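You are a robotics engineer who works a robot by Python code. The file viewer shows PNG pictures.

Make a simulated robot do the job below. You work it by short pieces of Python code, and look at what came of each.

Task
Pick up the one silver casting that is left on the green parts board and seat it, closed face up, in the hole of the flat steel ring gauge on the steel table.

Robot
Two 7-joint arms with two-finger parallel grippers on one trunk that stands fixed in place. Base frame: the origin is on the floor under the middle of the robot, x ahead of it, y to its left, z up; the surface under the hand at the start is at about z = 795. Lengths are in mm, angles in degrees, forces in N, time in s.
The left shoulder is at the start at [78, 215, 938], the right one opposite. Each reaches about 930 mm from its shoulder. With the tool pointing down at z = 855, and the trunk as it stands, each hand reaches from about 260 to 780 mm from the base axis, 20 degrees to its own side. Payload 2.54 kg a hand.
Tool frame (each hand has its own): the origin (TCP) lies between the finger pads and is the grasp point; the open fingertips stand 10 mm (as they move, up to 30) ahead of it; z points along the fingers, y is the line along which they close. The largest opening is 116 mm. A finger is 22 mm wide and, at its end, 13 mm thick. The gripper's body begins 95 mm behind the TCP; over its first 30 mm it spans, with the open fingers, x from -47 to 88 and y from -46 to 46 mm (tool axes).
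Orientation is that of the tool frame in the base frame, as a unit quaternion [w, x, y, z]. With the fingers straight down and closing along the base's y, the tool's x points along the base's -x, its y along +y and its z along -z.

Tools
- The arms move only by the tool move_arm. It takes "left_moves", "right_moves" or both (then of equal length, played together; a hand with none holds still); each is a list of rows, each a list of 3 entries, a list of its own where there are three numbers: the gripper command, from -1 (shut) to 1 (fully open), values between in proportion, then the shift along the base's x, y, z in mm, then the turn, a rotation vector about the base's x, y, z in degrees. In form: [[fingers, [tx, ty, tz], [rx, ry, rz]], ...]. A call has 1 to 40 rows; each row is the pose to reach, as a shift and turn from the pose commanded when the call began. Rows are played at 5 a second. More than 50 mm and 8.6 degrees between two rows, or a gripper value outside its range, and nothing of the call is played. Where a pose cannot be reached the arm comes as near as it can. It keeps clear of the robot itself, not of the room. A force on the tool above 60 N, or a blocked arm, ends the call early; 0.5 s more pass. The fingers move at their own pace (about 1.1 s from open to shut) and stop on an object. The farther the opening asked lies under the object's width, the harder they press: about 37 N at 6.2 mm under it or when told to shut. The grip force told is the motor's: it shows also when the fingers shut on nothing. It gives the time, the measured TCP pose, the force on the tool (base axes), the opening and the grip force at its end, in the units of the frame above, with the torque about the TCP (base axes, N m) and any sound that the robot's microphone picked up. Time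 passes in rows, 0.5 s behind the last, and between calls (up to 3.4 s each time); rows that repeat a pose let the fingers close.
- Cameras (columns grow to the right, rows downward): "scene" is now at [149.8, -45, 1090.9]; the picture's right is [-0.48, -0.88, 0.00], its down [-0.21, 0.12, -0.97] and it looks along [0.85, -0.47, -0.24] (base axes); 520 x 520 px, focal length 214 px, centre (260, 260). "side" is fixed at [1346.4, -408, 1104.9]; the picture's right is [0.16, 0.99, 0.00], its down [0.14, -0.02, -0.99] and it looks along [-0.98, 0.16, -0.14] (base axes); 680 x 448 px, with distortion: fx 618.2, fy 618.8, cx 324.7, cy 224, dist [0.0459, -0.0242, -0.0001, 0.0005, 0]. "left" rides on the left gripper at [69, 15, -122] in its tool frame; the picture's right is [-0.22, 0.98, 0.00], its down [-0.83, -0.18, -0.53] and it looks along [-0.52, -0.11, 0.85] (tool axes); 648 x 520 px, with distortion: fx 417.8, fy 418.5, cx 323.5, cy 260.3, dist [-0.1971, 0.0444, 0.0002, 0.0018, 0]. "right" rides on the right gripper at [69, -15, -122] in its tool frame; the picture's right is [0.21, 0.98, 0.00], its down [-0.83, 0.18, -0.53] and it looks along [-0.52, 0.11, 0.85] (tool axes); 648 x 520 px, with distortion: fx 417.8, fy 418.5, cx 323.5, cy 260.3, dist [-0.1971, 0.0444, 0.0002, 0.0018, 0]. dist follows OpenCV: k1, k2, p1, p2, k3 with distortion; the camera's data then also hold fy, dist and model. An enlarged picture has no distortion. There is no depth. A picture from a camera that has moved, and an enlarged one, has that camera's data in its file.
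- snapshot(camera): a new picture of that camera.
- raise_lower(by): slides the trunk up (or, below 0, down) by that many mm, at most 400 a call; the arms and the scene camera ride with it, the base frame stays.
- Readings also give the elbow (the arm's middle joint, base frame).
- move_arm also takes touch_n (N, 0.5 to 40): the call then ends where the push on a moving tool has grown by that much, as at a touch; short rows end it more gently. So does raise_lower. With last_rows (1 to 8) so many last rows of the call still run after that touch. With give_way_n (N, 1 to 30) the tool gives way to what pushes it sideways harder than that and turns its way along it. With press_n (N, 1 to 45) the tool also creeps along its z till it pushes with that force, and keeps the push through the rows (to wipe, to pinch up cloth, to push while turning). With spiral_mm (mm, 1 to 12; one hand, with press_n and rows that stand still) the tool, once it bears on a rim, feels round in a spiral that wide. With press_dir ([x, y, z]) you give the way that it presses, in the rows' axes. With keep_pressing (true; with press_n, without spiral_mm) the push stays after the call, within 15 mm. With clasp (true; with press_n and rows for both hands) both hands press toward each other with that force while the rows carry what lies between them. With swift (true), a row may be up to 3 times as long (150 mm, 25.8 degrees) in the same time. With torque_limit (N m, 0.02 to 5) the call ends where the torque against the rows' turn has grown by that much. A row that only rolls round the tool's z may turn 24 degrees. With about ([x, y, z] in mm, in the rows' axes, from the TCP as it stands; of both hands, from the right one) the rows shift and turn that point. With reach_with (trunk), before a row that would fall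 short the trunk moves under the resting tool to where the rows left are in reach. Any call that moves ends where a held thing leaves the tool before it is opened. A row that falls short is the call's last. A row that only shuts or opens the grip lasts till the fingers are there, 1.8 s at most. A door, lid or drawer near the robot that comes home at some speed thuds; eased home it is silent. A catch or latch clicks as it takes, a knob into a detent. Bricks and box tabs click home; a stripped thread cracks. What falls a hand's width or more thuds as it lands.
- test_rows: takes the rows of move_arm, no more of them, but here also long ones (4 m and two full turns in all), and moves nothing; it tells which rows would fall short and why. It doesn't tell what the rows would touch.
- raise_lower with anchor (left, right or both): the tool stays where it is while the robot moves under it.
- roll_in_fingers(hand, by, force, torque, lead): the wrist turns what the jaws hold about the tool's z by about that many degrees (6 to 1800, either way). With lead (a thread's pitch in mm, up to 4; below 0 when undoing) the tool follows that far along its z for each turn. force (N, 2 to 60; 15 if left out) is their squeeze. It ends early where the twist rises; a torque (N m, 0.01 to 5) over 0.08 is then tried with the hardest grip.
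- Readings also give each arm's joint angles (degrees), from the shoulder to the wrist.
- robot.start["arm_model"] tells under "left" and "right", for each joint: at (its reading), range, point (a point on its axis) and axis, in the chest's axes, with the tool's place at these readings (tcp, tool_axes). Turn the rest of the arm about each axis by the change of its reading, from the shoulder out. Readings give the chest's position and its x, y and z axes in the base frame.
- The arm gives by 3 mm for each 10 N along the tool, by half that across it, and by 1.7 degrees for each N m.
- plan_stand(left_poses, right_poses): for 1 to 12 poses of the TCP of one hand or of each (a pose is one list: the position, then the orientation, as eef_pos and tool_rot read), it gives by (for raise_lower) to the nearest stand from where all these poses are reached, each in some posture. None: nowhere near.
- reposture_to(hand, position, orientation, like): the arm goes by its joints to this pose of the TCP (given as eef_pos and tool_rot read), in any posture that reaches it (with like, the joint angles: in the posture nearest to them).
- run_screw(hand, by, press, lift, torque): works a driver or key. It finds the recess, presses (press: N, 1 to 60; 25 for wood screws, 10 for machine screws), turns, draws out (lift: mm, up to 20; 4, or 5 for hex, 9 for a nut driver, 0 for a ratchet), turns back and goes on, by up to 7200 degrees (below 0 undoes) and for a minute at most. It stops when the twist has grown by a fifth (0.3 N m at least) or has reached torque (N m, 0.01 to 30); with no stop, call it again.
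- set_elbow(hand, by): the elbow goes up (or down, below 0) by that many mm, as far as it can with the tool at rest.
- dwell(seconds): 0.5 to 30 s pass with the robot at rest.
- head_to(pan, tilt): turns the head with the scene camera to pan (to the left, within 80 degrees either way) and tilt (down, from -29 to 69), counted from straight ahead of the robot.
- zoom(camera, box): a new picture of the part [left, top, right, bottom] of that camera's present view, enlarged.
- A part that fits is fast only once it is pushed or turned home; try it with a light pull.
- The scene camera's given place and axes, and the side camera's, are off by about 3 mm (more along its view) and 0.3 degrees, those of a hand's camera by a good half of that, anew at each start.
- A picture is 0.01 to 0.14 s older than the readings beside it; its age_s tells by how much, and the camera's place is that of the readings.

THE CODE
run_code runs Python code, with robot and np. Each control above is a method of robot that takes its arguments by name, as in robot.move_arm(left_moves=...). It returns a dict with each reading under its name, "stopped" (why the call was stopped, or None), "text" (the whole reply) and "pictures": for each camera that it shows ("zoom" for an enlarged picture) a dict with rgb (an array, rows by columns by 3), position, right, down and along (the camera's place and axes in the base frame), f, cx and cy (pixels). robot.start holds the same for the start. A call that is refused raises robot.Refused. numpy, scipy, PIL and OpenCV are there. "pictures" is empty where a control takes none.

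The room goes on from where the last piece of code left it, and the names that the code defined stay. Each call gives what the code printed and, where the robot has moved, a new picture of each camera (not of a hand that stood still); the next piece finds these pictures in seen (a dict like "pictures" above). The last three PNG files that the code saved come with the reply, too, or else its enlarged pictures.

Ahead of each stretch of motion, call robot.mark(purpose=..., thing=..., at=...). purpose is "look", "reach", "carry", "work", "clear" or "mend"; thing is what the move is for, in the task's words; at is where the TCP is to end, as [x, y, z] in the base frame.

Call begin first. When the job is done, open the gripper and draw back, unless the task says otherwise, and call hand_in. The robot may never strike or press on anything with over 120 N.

Request:
begin()

```text
The code runs in /workdir/runs/start0.
clock: 0.0
left_eef_pos: [481.9, -22.4, 1114.6]
left_tool_rot: [0.0, -0.001, 1.0, -0.001]
left_contact_force: [0.2, 0.3, -0.5]
left_ft_torque: [0.02, 0.02, -0.01]
left_opening: 115.8
left_gripper_force: 0.1
left_joint angles: [136.8, 6.2, -92.3, 58.0, -49.5, 115.2, -119.6]
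left_elbow: [318.6, 233.9, 1194.7]
right_eef_pos: [420.8, -502.2, 1145.8]
right_tool_rot: [0.001, -0.001, 1.0, -0.001]
right_contact_force: [-0.5, -0.3, -0.1]
right_ft_torque: [-0.03, 0.0, 0.02]
right_opening: 115.7
right_gripper_force: 0.1
right_joint angles: [144.2, -0.2, 93.9, 55.6, 40.2, 115.2, 114.6]
right_elbow: [287.9, -232.2, 1222.2]
trunk travel left (down, up): [-175.0, 114.0]
chest position: [47.2, -0.0, 938.0]
chest axes: [[1.0, 0.0, 0.0], [0.0, 1.0, 0.0], [0.0, 0.0, 1.0]]
head pan, tilt: [-28.8, 14.0]
at 0 s; pictures: scene, right, left, side
```

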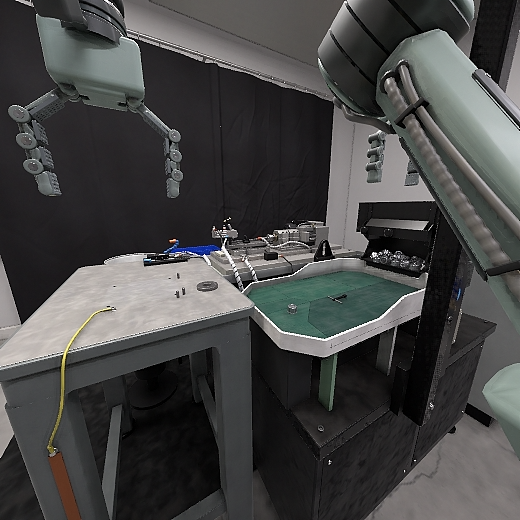

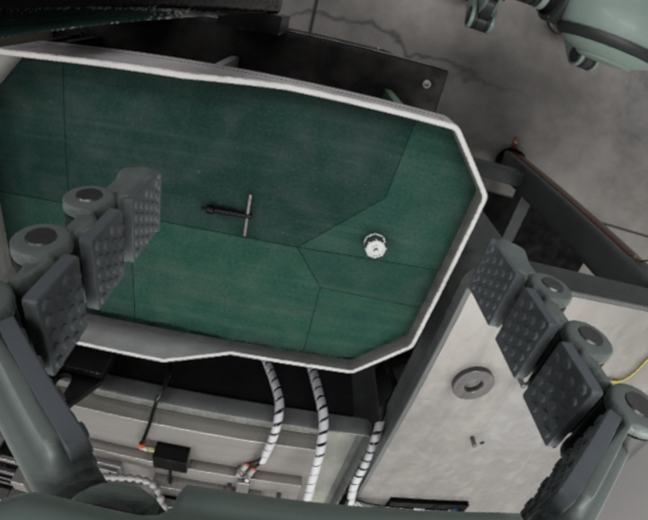

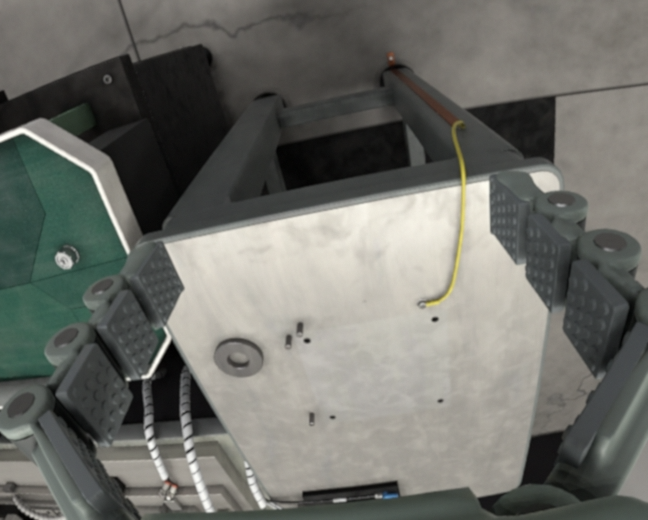

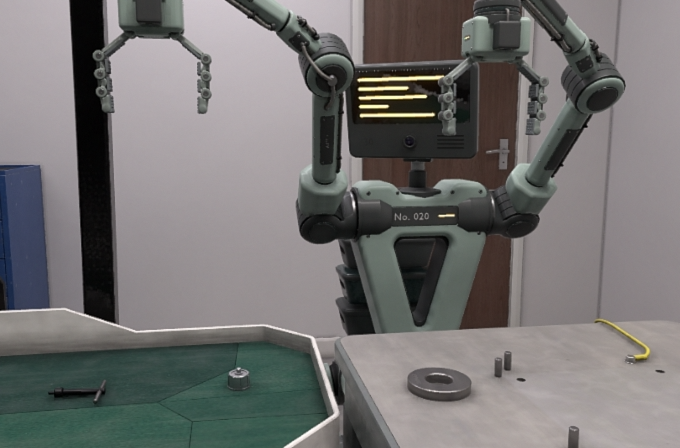

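```python
from PIL import Image
import cv2
P=robot.start["pictures"]
for k,v in P.items():
    print(k,{a:(np.round(b,4).tolist() if a!='rgb' and not isinstance(b,str) else (b if isinstance(b,str) else b.shape)) for a,b in v.items()})
print({k:v for k,v in robot.start.items() if k not in('pictures',)})
Z={}
Z['side_c']=robot.zoom(camera='side',box=[208,350,268,410])['pictures']['zoom']
Z['side_r']=robot.zoom(camera='side',box=[395,340,485,430])['pictures']['zoom']
Z['right_c']=robot.zoom(camera='right',box=[345,216,405,276])['pictures']['zoom']
for k,v in Z.items():
    print(k,{a:(np.round(b,4).tolist() if a!='rgb' and not isinstance(b,str) else (b if isinstance(b,str) else b.shape)) for a,b in v.items()})
```

```text
scene {'position': [149.8, -45.0, 1090.9], 'right': [-0.4813, -0.8765, 0.0], 'down': [-0.2114, 0.1161, -0.9705], 'along': [0.8507, -0.4671, -0.2412], 'f': 213.9, 'cx': 260.0, 'cy': 260.0, 'age_s': 0.045, 'rgb': (520, 520, 3)}
right {'position': [351.6, -516.6, 1268.3], 'right': [-0.215, 0.9766, -0.003], 'down': [0.8259, 0.1834, 0.5332], 'along': [0.5213, 0.1122, -0.8459], 'f': 417.8, 'cx': 323.5, 'cy': 260.3, 'fy': 418.5, 'dist': [-0.1971, 0.0444, 0.0002, 0.0018, 0.0], 'model': 'radial', 'age_s': 0.018, 'rgb': (520, 648, 3)}
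left {'position': [412.6, -5.5, 1237.3], 'right': [0.2119, 0.9773, -0.0025], 'down': [0.8262, -0.1778, 0.5346], 'along': [0.5219, -0.1153, -0.8451], 'f': 417.8, 'cx': 323.5, 'cy': 260.3, 'fy': 418.5, 'dist': [-0.1971, 0.0444, 0.0002, 0.0018, 0.0], 'model': 'radial', 'age_s': 0.019, 'rgb': (520, 648, 3)}
side {'position': [1346.4, -408.0, 1104.9], 'right': [0.1574, 0.9875, 0.0], 'down': [0.1407, -0.0224, -0.9898], 'along': [-0.9775, 0.1558, -0.1425], 'f': 618.2, 'cx': 324.7, 'cy': 224.0, 'fy': 618.8, 'dist': [0.0459, -0.0242, -0.0001, 0.0005, 0.0], 'model': 'radial', 'age_s': 0.047, 'rgb': (448, 680, 3)}
{'stopped': None, 'text': 'clock: 0.0\nleft_eef_pos: [481.9, -22.4, 1114.6]\nleft_tool_rot: [0.0, -0.001, 1.0, -0.001]\nleft_contact_force: [0.2, 0.3, -0.5]\nleft_ft_torque: [0.02, 0.02, -0.01]\nleft_opening: 115.8\nleft_gripper_force: 0.1\nleft_joint angles: [136.8, 6.2, -92.3, 58.0, -49.5, 115.2, -119.6]\nleft_elbow: [318.6, 233.9, 1194.7]\nright_eef_pos: [420.8, -502.2, 1145.8]\nright_tool_rot: [0.001, -0.001, 1.0, -0.001]\nright_contact_force: [-0.5, -0.3, -0.1]\nright_ft_torque: [-0.03, 0.0, 0.02]\nright_opening: 115.7\nright_gripper_force: 0.1\nright_joint angles: [144.2, -0.2, 93.9, 55.6, 40.2, 115.2, 114.6]\nright_elbow: [287.9, -232.2, 1222.2]\ntrunk travel left (down, up): [-175.0, 114.0]\nchest position: [47.2, -0.0, 938.0]\nchest axes: [[1.0, 0.0, 0.0], [0.0, 1.0, 0.0], [0.0, 0.0, 1.0]]\nhead pan, tilt: [-28.8, 14.0]', 'clock': 0.0, 'left_eef_pos': [481.9, -22.4, 1114.6], 'left_tool_rot': [0.0, -0.001, 1.0, -0.001], 'left_contact_force': [0.2, 0.3, -0.5], 'left_ft_torque': [0.02, 0.02, -0.01], 'left_opening': 115.8, 'left_gripper_force': 0.1, 'left_joint angles': [136.8, 6.2, -92.3, 58.0, -49.5, 115.2, -119.6], 'left_elbow': [318.6, 233.9, 1194.7], 'right_eef_pos':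 [420.8, -502.2, 1145.8], 'right_tool_rot': [0.001, -0.001, 1.0, -0.001], 'right_contact_force': [-0.5, -0.3, -0.1], 'right_ft_torque': [-0.03, 0.0, 0.02], 'right_opening': 115.7, 'right_gripper_force': 0.1, 'right_joint angles': [144.2, -0.2, 93.9, 55.6, 40.2, 115.2, 114.6], 'right_elbow': [287.9, -232.2, 1222.2], 'trunk travel left (down, up)': [-175.0, 114.0], 'chest position': [47.2, -0.0, 938.0], 'chest axes': [[1.0, 0.0, 0.0], [0.0, 1.0, 0.0], [0.0, 0.0, 1.0]], 'head pan, tilt': [-28.8, 14.0], 'arm_model': {'left': {'at': [136.79, 6.16, -92.34, 58.03, -49.46, 115.16, -119.62], 'range': [[-66.0, 170.0], [-23.0, 147.0], [-147.0, 147.0], [2.0, 144.0], [-164.0, 164.0], [-115.0, 115.0], [-172.0, 172.0]], 'point': [[30.0, 150.6, 0.0], [30.0, 215.0, 0.0], [101.5, 226.3, 76.1], [270.3, 232.7, 254.6], [329.5, 159.5, 312.8], [433.1, -22.2, 411.3], [433.1, -22.2, 356.3]], 'axis': [[0.0, -1.0, 0.0], [-0.7288, 0.0, 0.6847], [-0.6808, -0.1073, -0.7246], [0.7252, 0.0406, -0.6873], [-0.448, 0.7859, -0.4263], [0.8687, 0.4953, 0.0002], [-0.0008, 0.001, 1.0]], 'slides': [False, False, False, False, False, False, False], 'tcp': [433.3, -22.4, 176.3], 'tool_axes': [[-1.0, -0.0013, -0.0008], [-0.0013, 1.0, -0.001], [0.0008, -0.001, -1.0]]}, 'right': {'at': [144.24, -0.17, 93.92, 55.63, 40.18, 115.16, 114.61], 'range': [[-66.0, 170.0], [-23.0, 147.0], [-147.0, 147.0], [2.0, 144.0], [-164.0, 164.0], [-115.0, 115.0], [-172.0, 172.0]], 'point': [[30.0, -150.6, 0.0], [30.0, -215.0, 0.0], [91.4, -214.7, 85.2], [235.7, -233.9, 283.2], [285.7, -312.0, 343.5], [373.0, -502.0, 442.3], [373.0, -502.1, 387.3]], 'axis': [[0.0, -1.0, 0.0], [0.8114, 0.0, -0.5844], [0.5844, 0.0029, 0.8114], [0.8094, 0.0684, -0.5832], [0.3772, -0.8218, 0.4271], [0.9088, 0.4172, 0.0001], [0.001, -0.0018, -1.0]], 'slides':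 [False, False, False, False, False, False, False], 'tcp': [373.2, -502.5, 207.3], 'tool_axes': [[-1.0, -0.0009, -0.001], [-0.0009, 1.0, -0.0018], [0.001, -0.0018, -1.0]]}}}
side_c {'position': [1346.4, -408.0, 1104.9], 'right': [0.1574, 0.9875, 0.0], 'down': [0.1407, -0.0224, -0.9898], 'along': [-0.9775, 0.1558, -0.1425], 'f': 4665.3, 'cx': 992.1, 'cy': -947.4, 'age_s': 0.047, 'rgb': (449, 680, 3)}
side_r {'position': [1346.4, -408.0, 1104.9], 'right': [0.1574, 0.9875, 0.0], 'down': [0.1407, -0.0224, -0.9898], 'along': [-0.9775, 0.1558, -0.1425], 'f': 3104.4, 'cx': -236.1, 'cy': -579.2, 'age_s': 0.047, 'rgb': (449, 680, 3)}
right_c {'position': [351.6, -516.6, 1268.3], 'right': [-0.215, 0.9766, -0.003], 'down': [0.8259, 0.1834, 0.5332], 'along': [0.5213, 0.1122, -0.8459], 'f': 3596.5, 'cx': -122.3, 'cy': 384.0, 'age_s': 0.018, 'rgb': (520, 648, 3)}
at 0 s; pictures: 002_zoom.png, 003_zoom.png, 004_zoom.png
```

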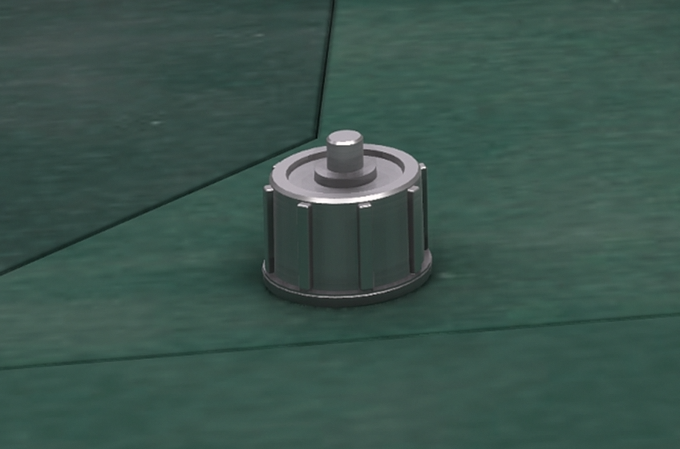

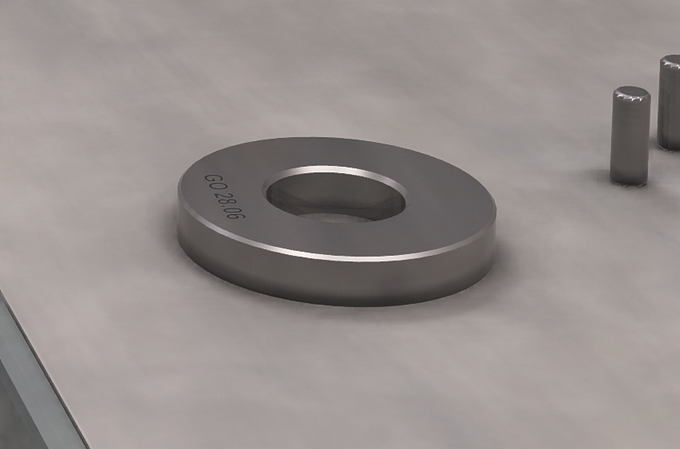

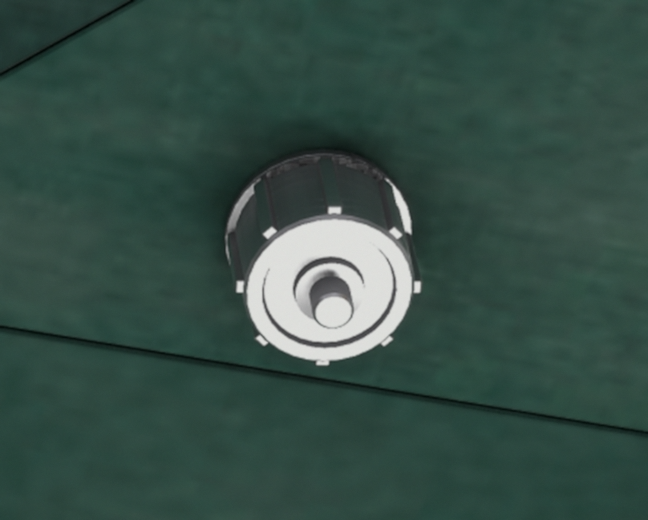

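```python
Z['left_c']=robot.zoom(camera='left',box=[36,228,96,288])['pictures']['zoom']
Z['left_r']=robot.zoom(camera='left',box=[200,318,280,398])['pictures']['zoom']
Z['right_r']=robot.zoom(camera='right',box=[436,346,510,420])['pictures']['zoom']
for k,v in Z.items():
    print(k,{a:(np.round(b,4).tolist() if a!='rgb' and not isinstance(b,str) else (b if isinstance(b,str) else b.shape)) for a,b in v.items()})
```

```text
side_c {'position': [1346.4, -408.0, 1104.9], 'right': [0.1574, 0.9875, 0.0], 'down': [0.1407, -0.0224, -0.9898], 'along': [-0.9775, 0.1558, -0.1425], 'f': 4665.3, 'cx': 992.1, 'cy': -947.4, 'age_s': 0.047, 'rgb': (449, 680, 3)}
side_r {'position': [1346.4, -408.0, 1104.9], 'right': [0.1574, 0.9875, 0.0], 'down': [0.1407, -0.0224, -0.9898], 'along': [-0.9775, 0.1558, -0.1425], 'f': 3104.4, 'cx': -236.1, 'cy': -579.2, 'age_s': 0.047, 'rgb': (449, 680, 3)}
right_c {'position': [351.6, -516.6, 1268.3], 'right': [-0.215, 0.9766, -0.003], 'down': [0.8259, 0.1834, 0.5332], 'along': [0.5213, 0.1122, -0.8459], 'f': 3596.5, 'cx': -122.3, 'cy': 384.0, 'age_s': 0.018, 'rgb': (520, 648, 3)}
left_c {'position': [412.6, -5.5, 1237.3], 'right': [0.2119, 0.9773, -0.0025], 'down': [0.8262, -0.1778, 0.5346], 'along': [0.5219, -0.1153, -0.8451], 'f': 3248.7, 'cx': 2520.8, 'cy': 280.2, 'age_s': 0.019, 'rgb': (520, 648, 3)}
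left_r {'position': [412.6, -5.5, 1237.3], 'right': [0.2119, 0.9773, -0.0025], 'down': [0.8262, -0.1778, 0.5346], 'along': [0.5219, -0.1153, -0.8451], 'f': 2545.2, 'cx': 850.1, 'cy': -353.1, 'age_s': 0.019, 'rgb': (520, 648, 3)}
right_r {'position': [351.6, -516.6, 1268.3], 'right': [-0.215, 0.9766, -0.003], 'down': [0.8259, 0.1834, 0.5332], 'along': [0.5213, 0.1122, -0.8459], 'f': 2588.1, 'cx': -651.7, 'cy': -541.7, 'age_s': 0.018, 'rgb': (520, 648, 3)}
at 0 s; pictures: 005_zoom.png, 006_zoom.png, 007_zoom.png
```

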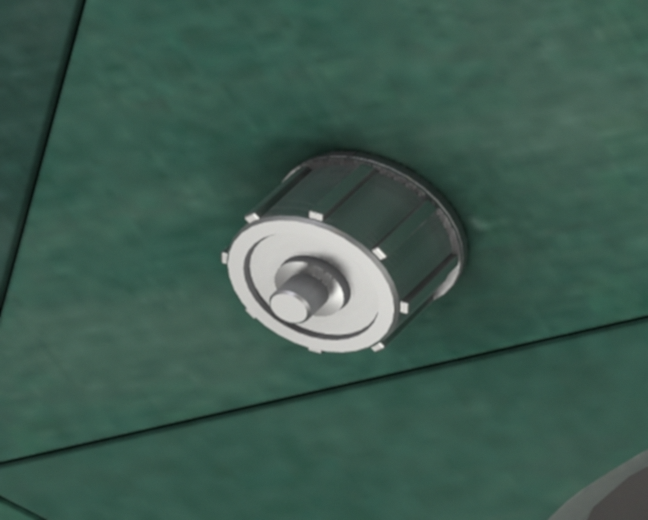

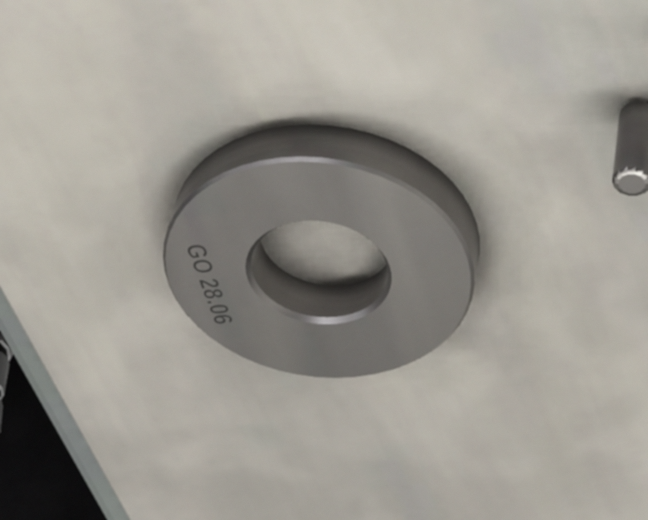

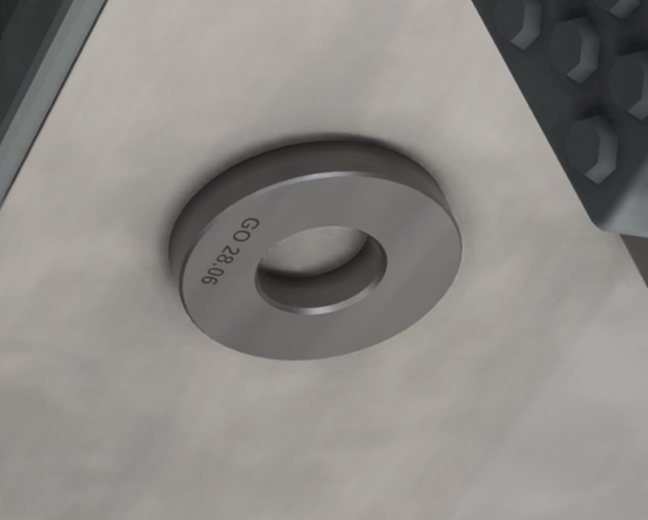

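```python
Z['scene_c']=robot.zoom(camera='scene',box=[272,288,312,328])['pictures']['zoom']
Z['scene_r']=robot.zoom(camera='scene',box=[187,266,227,306])['pictures']['zoom']
Z['scene_w']=robot.zoom(camera='scene',box=[150,200,450,400])['pictures']['zoom']
for k,v in Z.items():
    print(k,{a:(np.round(b,4).tolist() if a!='rgb' and not isinstance(b,str) else (b if isinstance(b,str) else b.shape)) for a,b in v.items()})
```

```text
side_c {'position': [1346.4, -408.0, 1104.9], 'right': [0.1574, 0.9875, 0.0], 'down': [0.1407, -0.0224, -0.9898], 'along': [-0.9775, 0.1558, -0.1425], 'f': 4665.3, 'cx': 992.1, 'cy': -947.4, 'age_s': 0.047, 'rgb': (449, 680, 3)}
side_r {'position': [1346.4, -408.0, 1104.9], 'right': [0.1574, 0.9875, 0.0], 'down': [0.1407, -0.0224, -0.9898], 'along': [-0.9775, 0.1558, -0.1425], 'f': 3104.4, 'cx': -236.1, 'cy': -579.2, 'age_s': 0.047, 'rgb': (449, 680, 3)}
right_c {'position': [351.6, -516.6, 1268.3], 'right': [-0.215, 0.9766, -0.003], 'down': [0.8259, 0.1834, 0.5332], 'along': [0.5213, 0.1122, -0.8459], 'f': 3596.5, 'cx': -122.3, 'cy': 384.0, 'age_s': 0.018, 'rgb': (520, 648, 3)}
left_c {'position': [412.6, -5.5, 1237.3], 'right': [0.2119, 0.9773, -0.0025], 'down': [0.8262, -0.1778, 0.5346], 'along': [0.5219, -0.1153, -0.8451], 'f': 3248.7, 'cx': 2520.8, 'cy': 280.2, 'age_s': 0.019, 'rgb': (520, 648, 3)}
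left_r {'position': [412.6, -5.5, 1237.3], 'right': [0.2119, 0.9773, -0.0025], 'down': [0.8262, -0.1778, 0.5346], 'along': [0.5219, -0.1153, -0.8451], 'f': 2545.2, 'cx': 850.1, 'cy': -353.1, 'age_s': 0.019, 'rgb': (520, 648, 3)}
right_r {'position': [351.6, -516.6, 1268.3], 'right': [-0.215, 0.9766, -0.003], 'down': [0.8259, 0.1834, 0.5332], 'along': [0.5213, 0.1122, -0.8459], 'f': 2588.1, 'cx': -651.7, 'cy': -541.7, 'age_s': 0.018, 'rgb': (520, 648, 3)}
scene_c {'position': [149.8, -45.0, 1090.9], 'right': [-0.4813, -0.8765, 0.0], 'down': [-0.2114, 0.1161, -0.9705], 'along': [0.8507, -0.4671, -0.2412], 'f': 2780.4, 'cx': -156.0, 'cy': -364.0, 'age_s': 0.045, 'rgb': (520, 520, 3)}
scene_r {'position': [149.8, -45.0, 1090.9], 'right': [-0.4813, -0.8765, 0.0], 'down': [-0.2114, 0.1161, -0.9705], 'along': [0.8507, -0.4671, -0.2412], 'f': 2780.4, 'cx': 949.0, 'cy': -78.0, 'age_s': 0.045, 'rgb': (520, 520, 3)}
scene_w {'position': [149.8, -45.0, 1090.9], 'right': [-0.4813, -0.8765, 0.0], 'down': [-0.2114, 0.1161, -0.9705], 'along': [0.8507, -0.4671, -0.2412], 'f': 370.7, 'cx': 190.7, 'cy': 190.7, 'age_s': 0.045, 'rgb': (520, 520, 3)}
at 0 s; pictures: 008_zoom.png, 009_zoom.png, 010_zoom.png
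```

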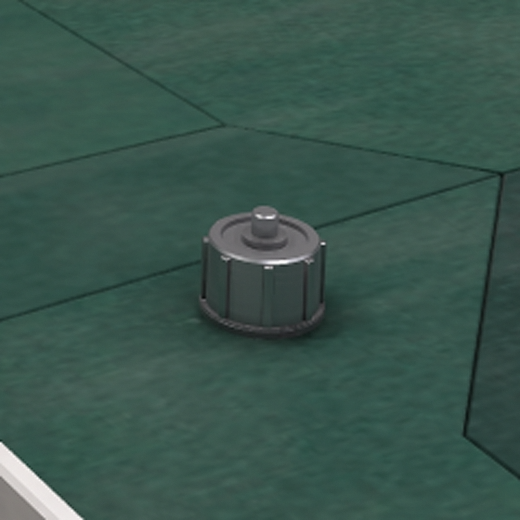

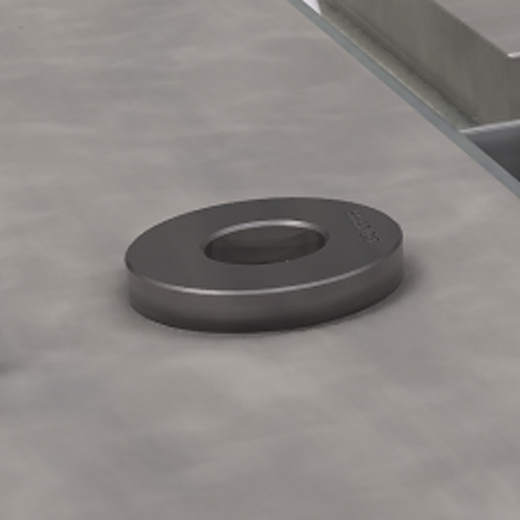

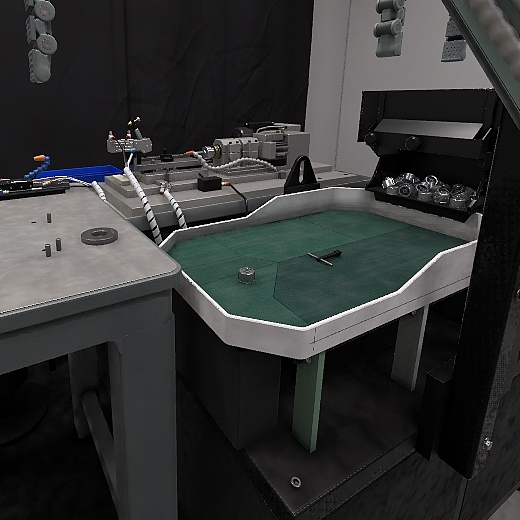

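```python
def ray(c,u,v):
    d=np.array(c['along'])+np.array(c['right'])*(u-c['cx'])/c['f']+np.array(c['down'])*(v-c['cy'])/c['f']
    return np.array(c['position'],float),d/np.linalg.norm(d)
def proj(c,p):
    p=np.atleast_2d(p)-np.array(c['position'])
    z=p@np.array(c['along'])
    return np.c_[c['cx']+c['f']*(p@np.array(c['right']))/z, c['cy']+c['f']*(p@np.array(c['down']))/z]
def tri(obs):
    A=np.zeros((3,3));b=np.zeros(3)
    for c,u,v in obs:
        o,d=ray(c,u,v);M=np.eye(3)-np.outer(d,d);A+=M;b+=M@o
    p=np.linalg.solve(A,b)
    res=[]
    for c,u,v in obs:
        o,d=ray(c,u,v);M=np.eye(3)-np.outer(d,d);res.append(np.round(M@(o-p),1).tolist())
    return p,res
def onz(c,u,v,z):
    o,d=ray(c,u,v);return o+d*(z-o[2])/d[2]
oc=[(Z['side_c'],344.5,136),(Z['right_c'],334,312),(Z['left_c'],290,307),(Z['scene_c'],265,212.5)]
orr=[(Z['side_r'],336,193),(Z['right_r'],321,270),(Z['left_r'],319,271),(Z['scene_r'],265,242)]
print(tri(oc));print(tri(oc[1:3]));print(tri(orr));print(tri(orr[1:3]))
```

```text
(array([ 601.9222207 , -397.11891165,  819.29297456]), [[0.4, -0.5, -1.0], [-0.4, 2.2, 0.4], [1.3, -0.2, 0.8], [-1.3, -1.5, -0.1]])
(array([ 601.49766461, -395.3978155 ,  821.61883586]), [[-0.8, 0.1, -0.4], [0.8, -0.1, 0.4]])
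(array([ 769.97871038, -198.01667345,  860.65469034]), [[0.2, -0.4, -0.9], [-0.3, 2.2, 1.4], [1.2, 1.3, 0.5], [-1.1, -3.0, -1.0]])
(array([ 769.61397422, -196.00917787,  862.45383466]), [[-0.2, 0.0, -0.2], [0.2, -0.0, 0.2]])
at 0 s; pictures: none, as the robot has not moved
```

```python
def circ(c,ctr,r,z,n=180):
    t=np.linspace(0,2*np.pi,n)
    return proj(c,np.c_[ctr[0]+r*np.cos(t),ctr[1]+r*np.sin(t),np.full(n,z)])
def overlay(c,items,s=2,crop=None):
    im=cv2.resize(np.ascontiguousarray(c['rgb']),None,fx=s,fy=s,interpolation=cv2.INTER_CUBIC)
    for pts,col in items:
        for p in pts[::3]:
            cv2.circle(im,(int(round(p[0]*s)),int(round(p[1]*s))),1,col,-1)
    if crop: im=im[crop[1]*s:crop[3]*s,crop[0]*s:crop[2]*s]
    return im
ims=[]
for c,u,v in oc:
    p=onz(c,u,v,820.3); 
    o,d=ray(c,u,v); pp=np.array([601.8,-396.5,820.3]); p=o+d*((pp-o)@d)
    it=[(circ(c,p,3,p[2]),(255,0,0)),(circ(c,p,12.5,p[2]-6),(255,255,0)),(circ(c,p,13.9,p[2]-21.5),(0,255,255)),(circ(c,p,13.9,p[2]-23.5),(255,0,255))]
    ims.append(overlay(c,it,2,[int(u)-150 if c is not Z['left_c'] else 190,int(v)-(30 if c is Z['side_c'] else 100 if c is Z['scene_c'] else 190),(int(u)-150 if c is not Z['left_c'] else 190)+300,int(v)-(30 if c is Z['side_c'] else 100 if c is Z['scene_c'] else 190)+260]))
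Image.fromarray(np.vstack([np.hstack(ims[:2]),np.hstack(ims[2:])])).save('oc.png')
ims=[]
for c,u,v in orr:
    o,d=ray(c,u,v); pp=np.array([770,-197,861.5]); p=o+d*((pp-o)@d)
    it=[(circ(c,p,14.03,p[2]-1),(255,0,0)),(circ(c,p,15,p[2]),(255,255,0)),(circ(c,p,33,p[2]),(0,255,255)),(circ(c,p,33,p[2]-12),(255,0,255))]
    ims.append(overlay(c,it,2,[int(u)-180,int(v)-160,int(u)+180,int(v)+130]))
Image.fromarray(np.vstack([np.hstack(ims[:2]),np.hstack(ims[2:])])).save('or.png')
```

```text
at 0 s; pictures: oc.png, or.png
```

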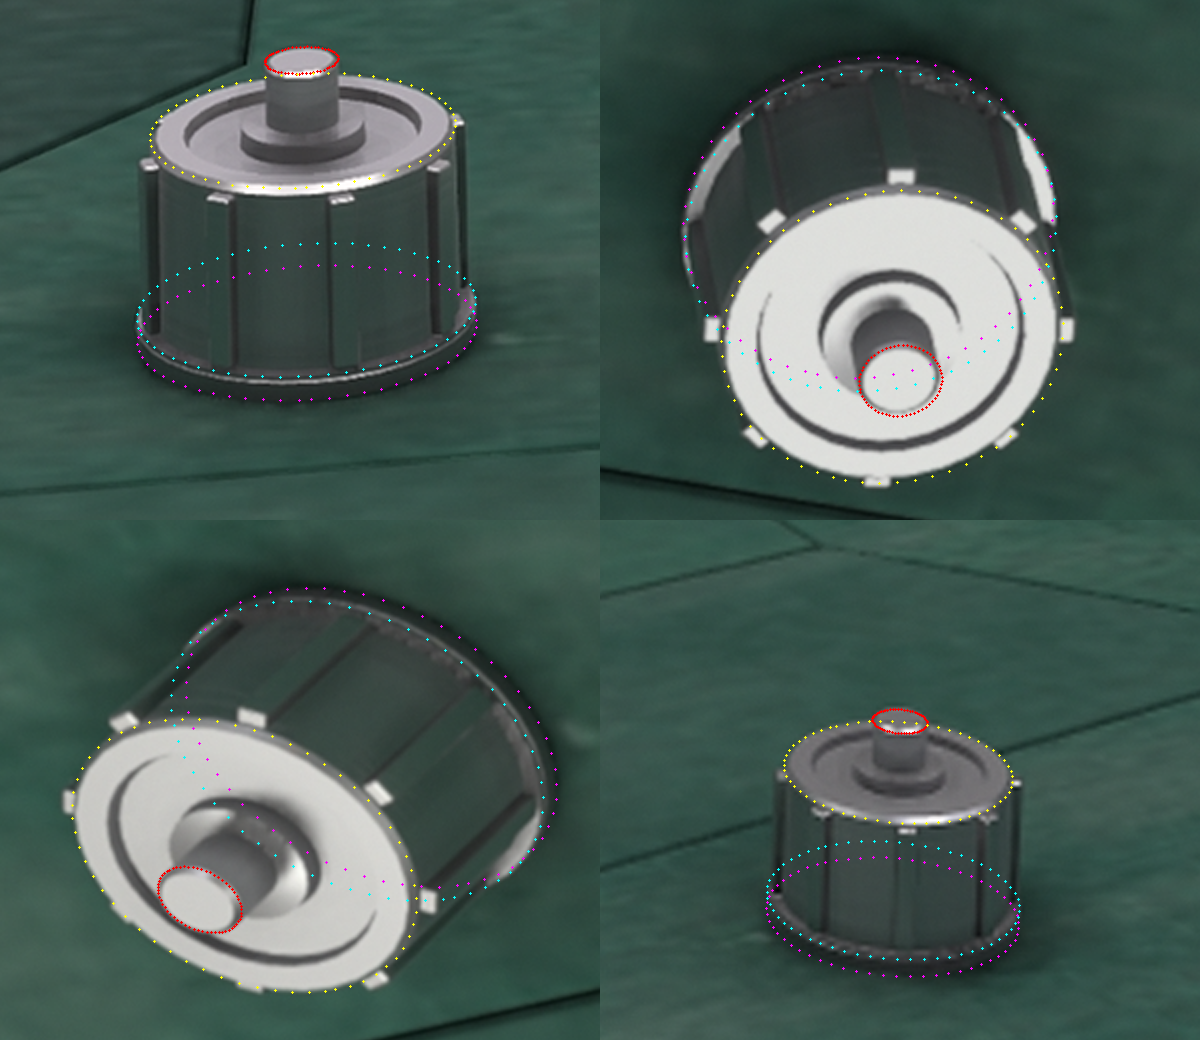

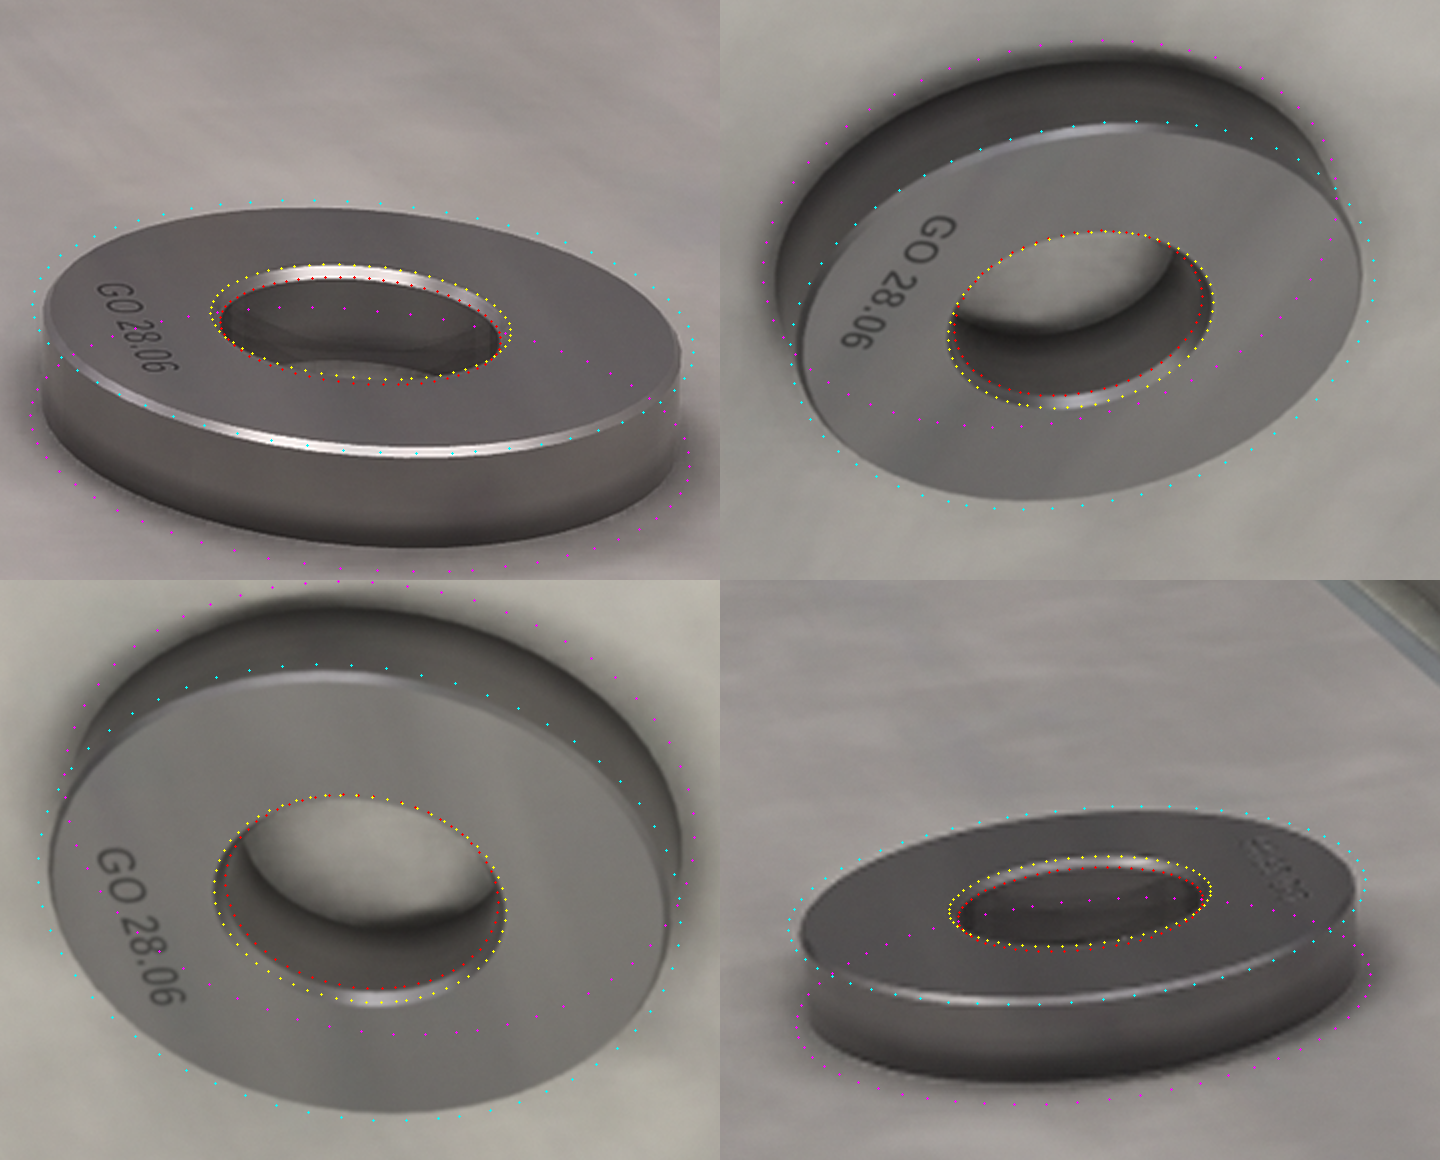

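```python
from scipy.spatial.transform import Rotation as Rot
def q2R(q): return Rot.from_quat([q[1],q[2],q[3],q[0]])
def R2q(R):
    x,y,z,w=R.as_quat(); return [float(w),float(x),float(y),float(z)]
R0=Rot.from_matrix(np.diag([-1.,1,-1]))
def ori(lean,yaw): return Rot.from_euler('z',yaw,degrees=True)*Rot.from_euler('y',-lean,degrees=True)*R0
ribs=np.array([onz(Z['right_c'],u,v,813) for u,v in [(335,210),(396,233),(417,287),(387,341),(322,362),(262,340),(240,287),(270,232)]])
cc=ribs.mean(0);print(cc,np.round(np.degrees(np.arctan2(*(ribs-cc)[:,1::-1].T)),1),np.round(np.linalg.norm(ribs-cc,axis=1),2))
p0=np.array(robot.start['right_eef_pos']);Rs=q2R(robot.start['right_tool_rot'])
for lean in (0,3,5,8,10,12):
    R=ori(lean,0)
    print(lean,R.apply([0,0,1]).round(2))
    for z in (882,905):
        tgt=np.array([770,-197,z])-np.array([R.apply([0,0,20])[0],0,0])
        try: print(z,robot.plan_stand(right_poses=[list(map(float,tgt))+R2q(R)])['text'])
        except Exception as e: print('ps',e)
        r=robot.test_rows(right_moves=[[0,(tgt-p0).tolist(),(R*Rs.inv()).as_rotvec(degrees=True).tolist()]])
        print('   ',r['text'])
# post
for (us,vs),(uc,vc) in [((98,250),(440,300))]:
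    o1,d1=ray(P['side'],us,vs);o2,d2=ray(P['scene'],uc,vc)
    t=np.linalg.solve(np.c_[d1[:2],-d2[:2]],(o2-o1)[:2]);print('post',o1+d1*t[0],o2+d2*t[1])
a=robot.zoom(camera='side',box=[80,20,230,130])
a=robot.zoom(camera='scene',box=[345,115,435,205])
a=robot.zoom(camera='scene',box=[130,115,220,205])
```

```text
[ 601.33243572 -395.09217521  813.        ] [-167.9  147.3  102.5   57.4   11.9  -32.9  -77.5 -123. ] [12.99 12.99 13.   13.15 12.99 13.03 13.03 13.05]
0 [ 0.  0. -1.]
882 by: None
    right hand would fall short: row 1 (row 1: joint 7 at its end (1 is at the shoulder); short by 49.0 mm and 0.0 degrees; no clear posture reaches the last pose from here; it does with the tool turned by [21.0, -21.0, 0.0] degrees about the base axes; with reach_with the robot looks for a place from which the rows are in reach)
905 by: None
    right hand would fall short: row 1 (row 1: joint 7 at its end (1 is at the shoulder); short by 57.0 mm and 0.0 degrees; no clear posture reaches the last pose from here; it does with the tool turned by [21.0, -21.0, 0.0] degrees about the base axes; with reach_with the robot looks for a place from which the rows are in reach)
3 [ 0.05  0.   -1.  ]
882 by: None
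    right hand would fall short: row 1 (row 1: joint 7 at its end (1 is at the shoulder); short by 22.0 mm and 0.0 degrees; the last pose is in reach with the trunk moved by 50.0 mm; with reach_with the robot looks for a place from which the rows are in reach)
905 by: None
    right hand would fall short: row 1 (row 1: joint 7 at its end (1 is at the shoulder); short by 34.0 mm and 0.0 degrees; the last pose is in reach with the trunk moved by 100.0 mm; with reach_with the robot looks for a place from which the rows are in reach)
5 [ 0.09  0.   -1.  ]
882 by: None
    right hand would fall short: row 1 (row 1: joint 7 at its end (1 is at the shoulder); short by 9.0 mm and 0.0 degrees; the last pose is in reach with the trunk moved by 50.0 mm; with reach_with the robot looks for a place from which the rows are in reach)
905 by: None
    right hand would fall short: row 1 (row 1: joint 7 at its end (1 is at the shoulder); short by 21.0 mm and 0.0 degrees; the last pose is in reach with the trunk moved by 50.0 mm; with reach_with the robot looks for a place from which the rows are in reach)
8 [ 0.14  0.   -0.99]
882 by: None
    every row is in reach
905 by: None
    every row is in reach
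10 [ 0.17  0.   -0.98]
882 by: 100.0
    every row is in reach
905 by: 100.0
    every row is in reach
12 [ 0.21  0.   -0.98]
882 by: 100.0
    every row is in reach
905 by: 100.0
    every row is in reach
post [ 343.74546195 -609.90196427  925.53838967] [ 343.74546195 -609.90196427  889.05616131]
at 0 s; pictures: scene, side, 035_zoom.png, 036_zoom.png, 037_zoom.png
```

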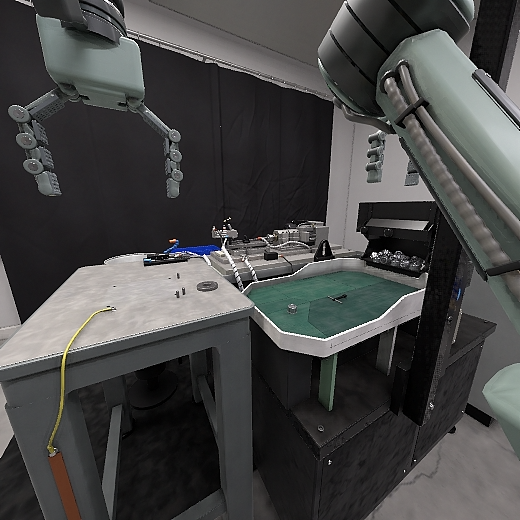

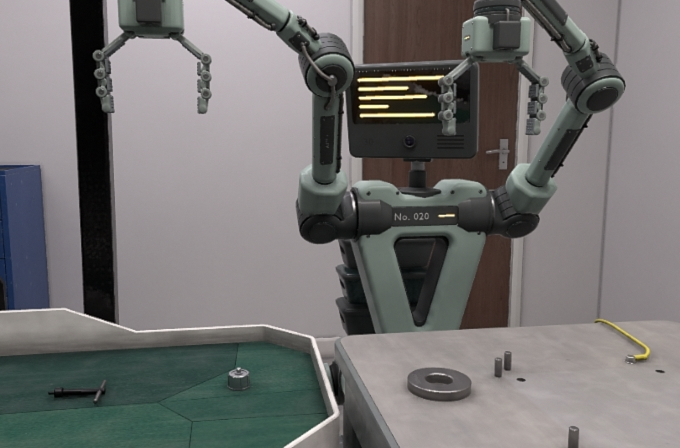

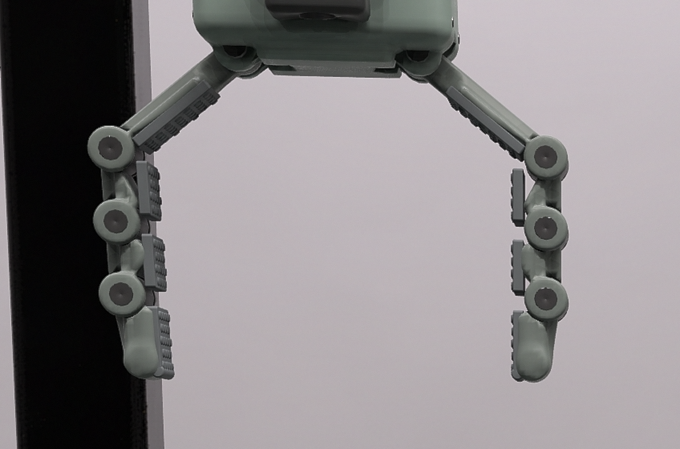

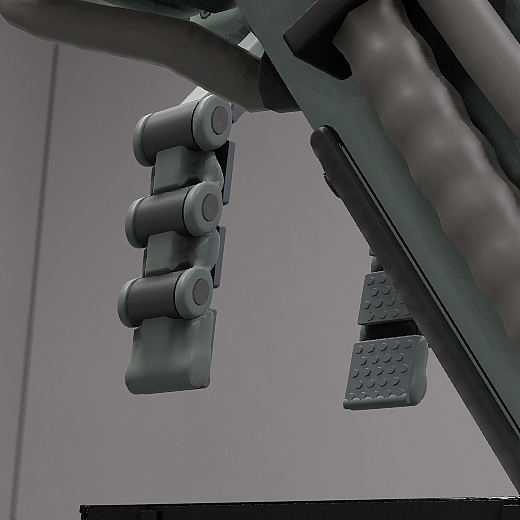

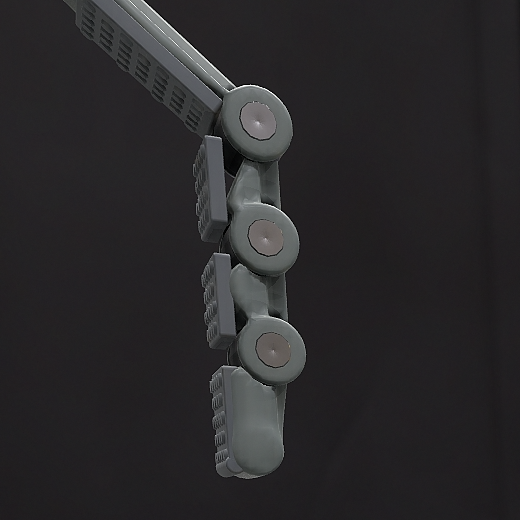

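```python
for lean in (6,7,8):
  for yaw in (-10.4,0):
    R=ori(lean,yaw); zd=R.apply([0,0,1])
    g=np.array([601.7,-396.2,807.8])-30*zd
    rows=[g,g+[0,0,0]]
    rows+= [np.array([770,-197,862.5+dz-100])-30*zd for dz in (40,15,0)]
    r=robot.test_rows(right_moves=[[0,(t-p0).tolist(),(R*Rs.inv()).as_rotvec(degrees=True).tolist()] for t in rows])
    w=rows[-1]-235*zd
    print(lean,yaw,np.linalg.norm(w-np.array([77.2,-215,938])).round(1),r['text'])
# heights of the board's rim near the casting
def und(c,u,v):
    K=np.array([[c['f'],0,c['cx']],[0,c.get('fy',c['f']),c['cy']],[0,0,1]])
    x=cv2.undistortPoints(np.array([[[u,v]]],float),K,np.array(c.get('dist',[0]*5),float))[0,0]
    return c,c['cx']+x[0]*c['f'],c['cy']+x[1]*c['f']
print(tri([und(P['right'],485,195),und(P['left'],99,170)]))
print(tri([und(P['right'],456,127),und(P['left'],42,121)]))
print(tri([und(P['right'],412,346),und(P['left'],170,338)]))
```

```text
6 -10.4 671.7 right hand would fall short: row 3, 4, 5 (row 3: joint 7 at its end (1 is at the shoulder); short by 16.0 mm and 0.0 degrees; another posture of the arm reaches the last pose; with reach_with the robot looks for a place from which the rows are in reach)
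6 0 671.1 every row is in reach
7 -10.4 667.2 right hand would fall short: row 3, 4, 5 (row 3: joint 7 at its end (1 is at the shoulder); short by 9.0 mm and 0.0 degrees; another posture of the arm reaches the last pose; with reach_with the robot looks for a place from which the rows are in reach)
7 0 666.5 every row is in reach
8 -10.4 662.7 right hand would fall short: row 3, 4 (row 3: joint 7 at its end (1 is at the shoulder); short by 7.0 mm and 0.0 degrees; another posture of the arm reaches the last pose; with reach_with the robot looks for a place from which the rows are in reach)
8 0 661.9 every row is in reach
(array([ 501.09456058, -285.79293802,  813.02249741]), [[-2.0, 0.2, -0.6], [2.0, -0.2, 0.6]])
(array([ 432.18516682, -343.98782813,  795.3676206 ]), [[0.8, -0.1, 0.1], [-0.8, 0.1, -0.1]])
(array([ 746.63805832, -297.28965609,  821.89215485]), [[-1.4, 0.1, -1.2], [1.4, -0.1, 1.2]])
at 0 s; pictures: scene, side
```

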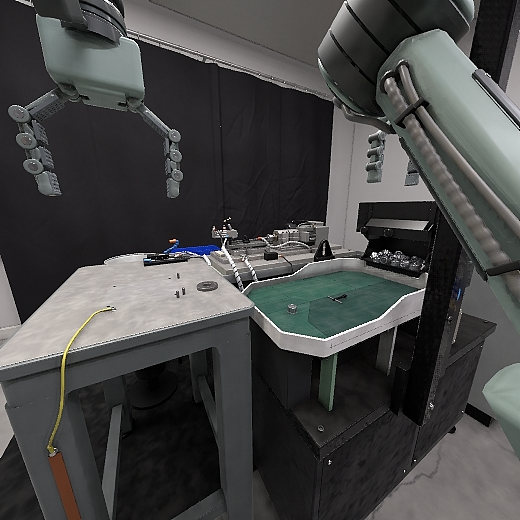

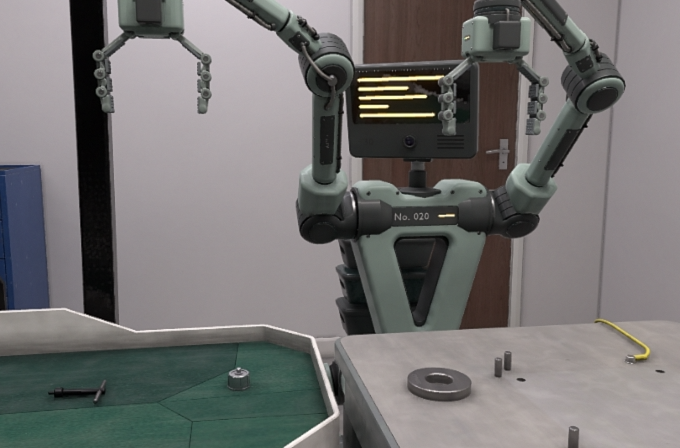

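```python
LEAN=7
cmd={'p':p0.copy(),'R':Rs}
def smooth(s): return s*s*(3-2*s)
def op2cmd(w): return float(np.clip(w/58-1,-1,1))
Rg=ori(LEAN,-10.4); zd=Rg.apply([0,0,1])
g=np.array([601.6,-396.0,807.8])-30*zd
pre=g+[0,0,36]
def bez(P0,P1,P2,P3,s): return (1-s)**3*P0+3*(1-s)**2*s*P1+3*(1-s)*s*s*P2+s**3*P3
def curve(P0,P1,P2,P3,n):
    ss=np.linspace(0,1,400);pts=np.array([bez(P0,P1,P2,P3,s) for s in ss])
    L=np.r_[0,np.cumsum(np.linalg.norm(np.diff(pts,axis=0),axis=1))];L/=L[-1]
    return [np.array([np.interp(smooth(i/n),L,pts[:,k]) for k in range(3)]) for i in range(1,n+1)]
n=13
pts=curve(p0,p0+[70,45,-50],pre+[0,0,110],pre,n)
rv=(Rg*Rs.inv()).as_rotvec(degrees=True)
rows=[[op2cmd(116+(48-116)*min(1,(i+1)/9)),(p-p0).tolist(),(rv*smooth(min(1,(i+1)/(n-2)))).tolist()] for i,p in enumerate(pts)]
t=robot.test_rows(right_moves=rows)['text'];print(t)
if 'every row' in t:
    robot.mark(purpose='reach',thing='silver casting',at=pre.tolist())
    r=robot.move_arm(right_moves=rows);print(r['text']);cmd={'p':pre.copy(),'R':Rg};print(pre,R2q(Rg))
```

```text
every row is in reach
clock: 3.0
left_eef_pos: [481.9, -22.4, 1114.6]
left_tool_rot: [0.0, -0.001, 1.0, -0.001]
left_contact_force: [-1.1, 0.6, 0.2]
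left_ft_torque: [-0.02, 0.04, 0.01]
left_opening: 115.8
left_gripper_force: 0.1
left_joint angles: [136.8, 6.2, -92.3, 58.1, -49.5, 115.1, -119.6]
left_elbow: [318.6, 233.9, 1194.7]
right_eef_pos: [599.3, -394.6, 872.2]
right_tool_rot: [0.061, 0.09, 0.994, -0.003]
right_contact_force: [-0.2, -0.7, 0.0]
right_ft_torque: [0.0, -0.01, -0.02]
right_opening: 47.6
right_gripper_force: 0.0
right_joint angles: [120.0, -19.7, 106.8, 81.2, 66.5, 84.4, 133.0]
right_elbow: [372.8, -114.0, 1100.9]
right joints allow a turn about the tool's z of: [40.0, -320.0]
trunk travel left (down, up): [-175.0, 114.0]
chest position: [47.3, -0.0, 938.2]
chest axes: [[1.0, 0.0, -0.0001], [0.0, 1.0, 0.0], [0.0001, 0.0, 1.0]]
head pan, tilt: [-28.8, 14.0]
[ 598.00398372 -395.34000751  873.57638455] [0.06079728808105423, 0.090463532166165, 0.9940268734640338, -0.005532986655350269]
at 3 s; pictures: scene, right, side
```

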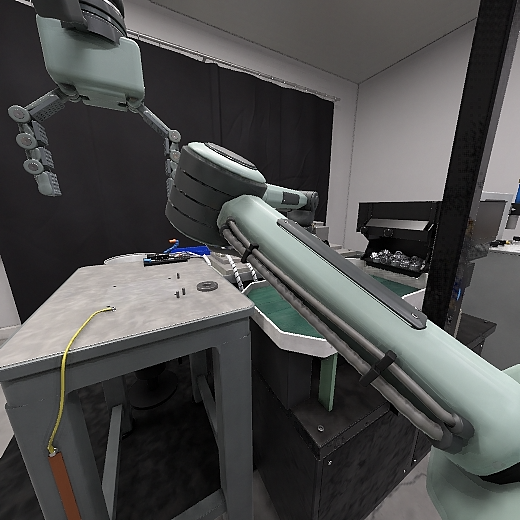

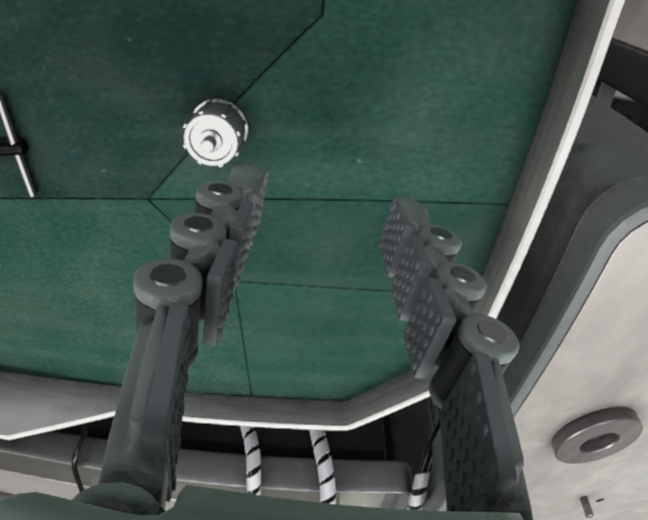

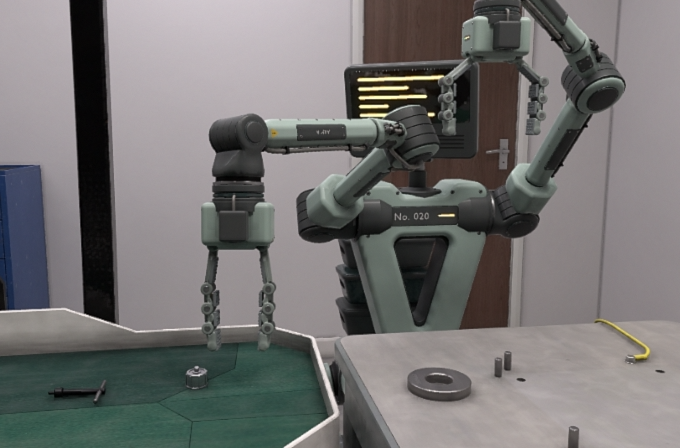

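```python
S1=dict(seen)
Z['side_c2']=robot.zoom(camera='side',box=[166,325,286,405])['pictures']['zoom']
Z['right_c2']=robot.zoom(camera='right',box=[165,83,265,183])['pictures']['zoom']
s=robot.snapshot(camera='side');print(s['text'])
s2=robot.snapshot(camera='right');print(s2['text'])
Z['right_c3']=robot.zoom(camera='right',box=[165,83,265,183])['pictures']['zoom']
for k in ('side_c2','right_c2','right_c3'):
    v=Z[k];print(k,{a:(np.round(b,4).tolist() if a!='rgb' and not isinstance(b,str) else (b if isinstance(b,str) else b.shape)) for a,b in v.items()})
```

```text
taken
taken
side_c2 {'position': [1346.4, -408.0, 1104.9], 'right': [0.1574, 0.9875, 0.0], 'down': [0.1407, -0.0224, -0.9898], 'along': [-0.9775, 0.1558, -0.1425], 'f': 3485.5, 'cx': 894.5, 'cy': -567.0, 'age_s': 0.042, 'rgb': (449, 680, 3)}
right_c2 {'position': [514.2, -396.4, 984.8], 'right': [-0.0306, 0.9993, -0.0217], 'down': [0.776, 0.0375, 0.6297], 'along': [0.63, 0.0024, -0.7765], 'f': 1935.8, 'cx': 856.0, 'cy': 881.2, 'age_s': 0.046, 'rgb': (520, 648, 3)}
right_c3 {'position': [514.2, -396.4, 984.8], 'right': [-0.0306, 0.9993, -0.0217], 'down': [0.776, 0.0375, 0.6297], 'along': [0.63, 0.0024, -0.7765], 'f': 1935.8, 'cx': 856.0, 'cy': 881.2, 'age_s': 0.046, 'rgb': (520, 648, 3)}
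at 3 s; pictures: 049_zoom.png, 050_zoom.png, 053_zoom.png
```

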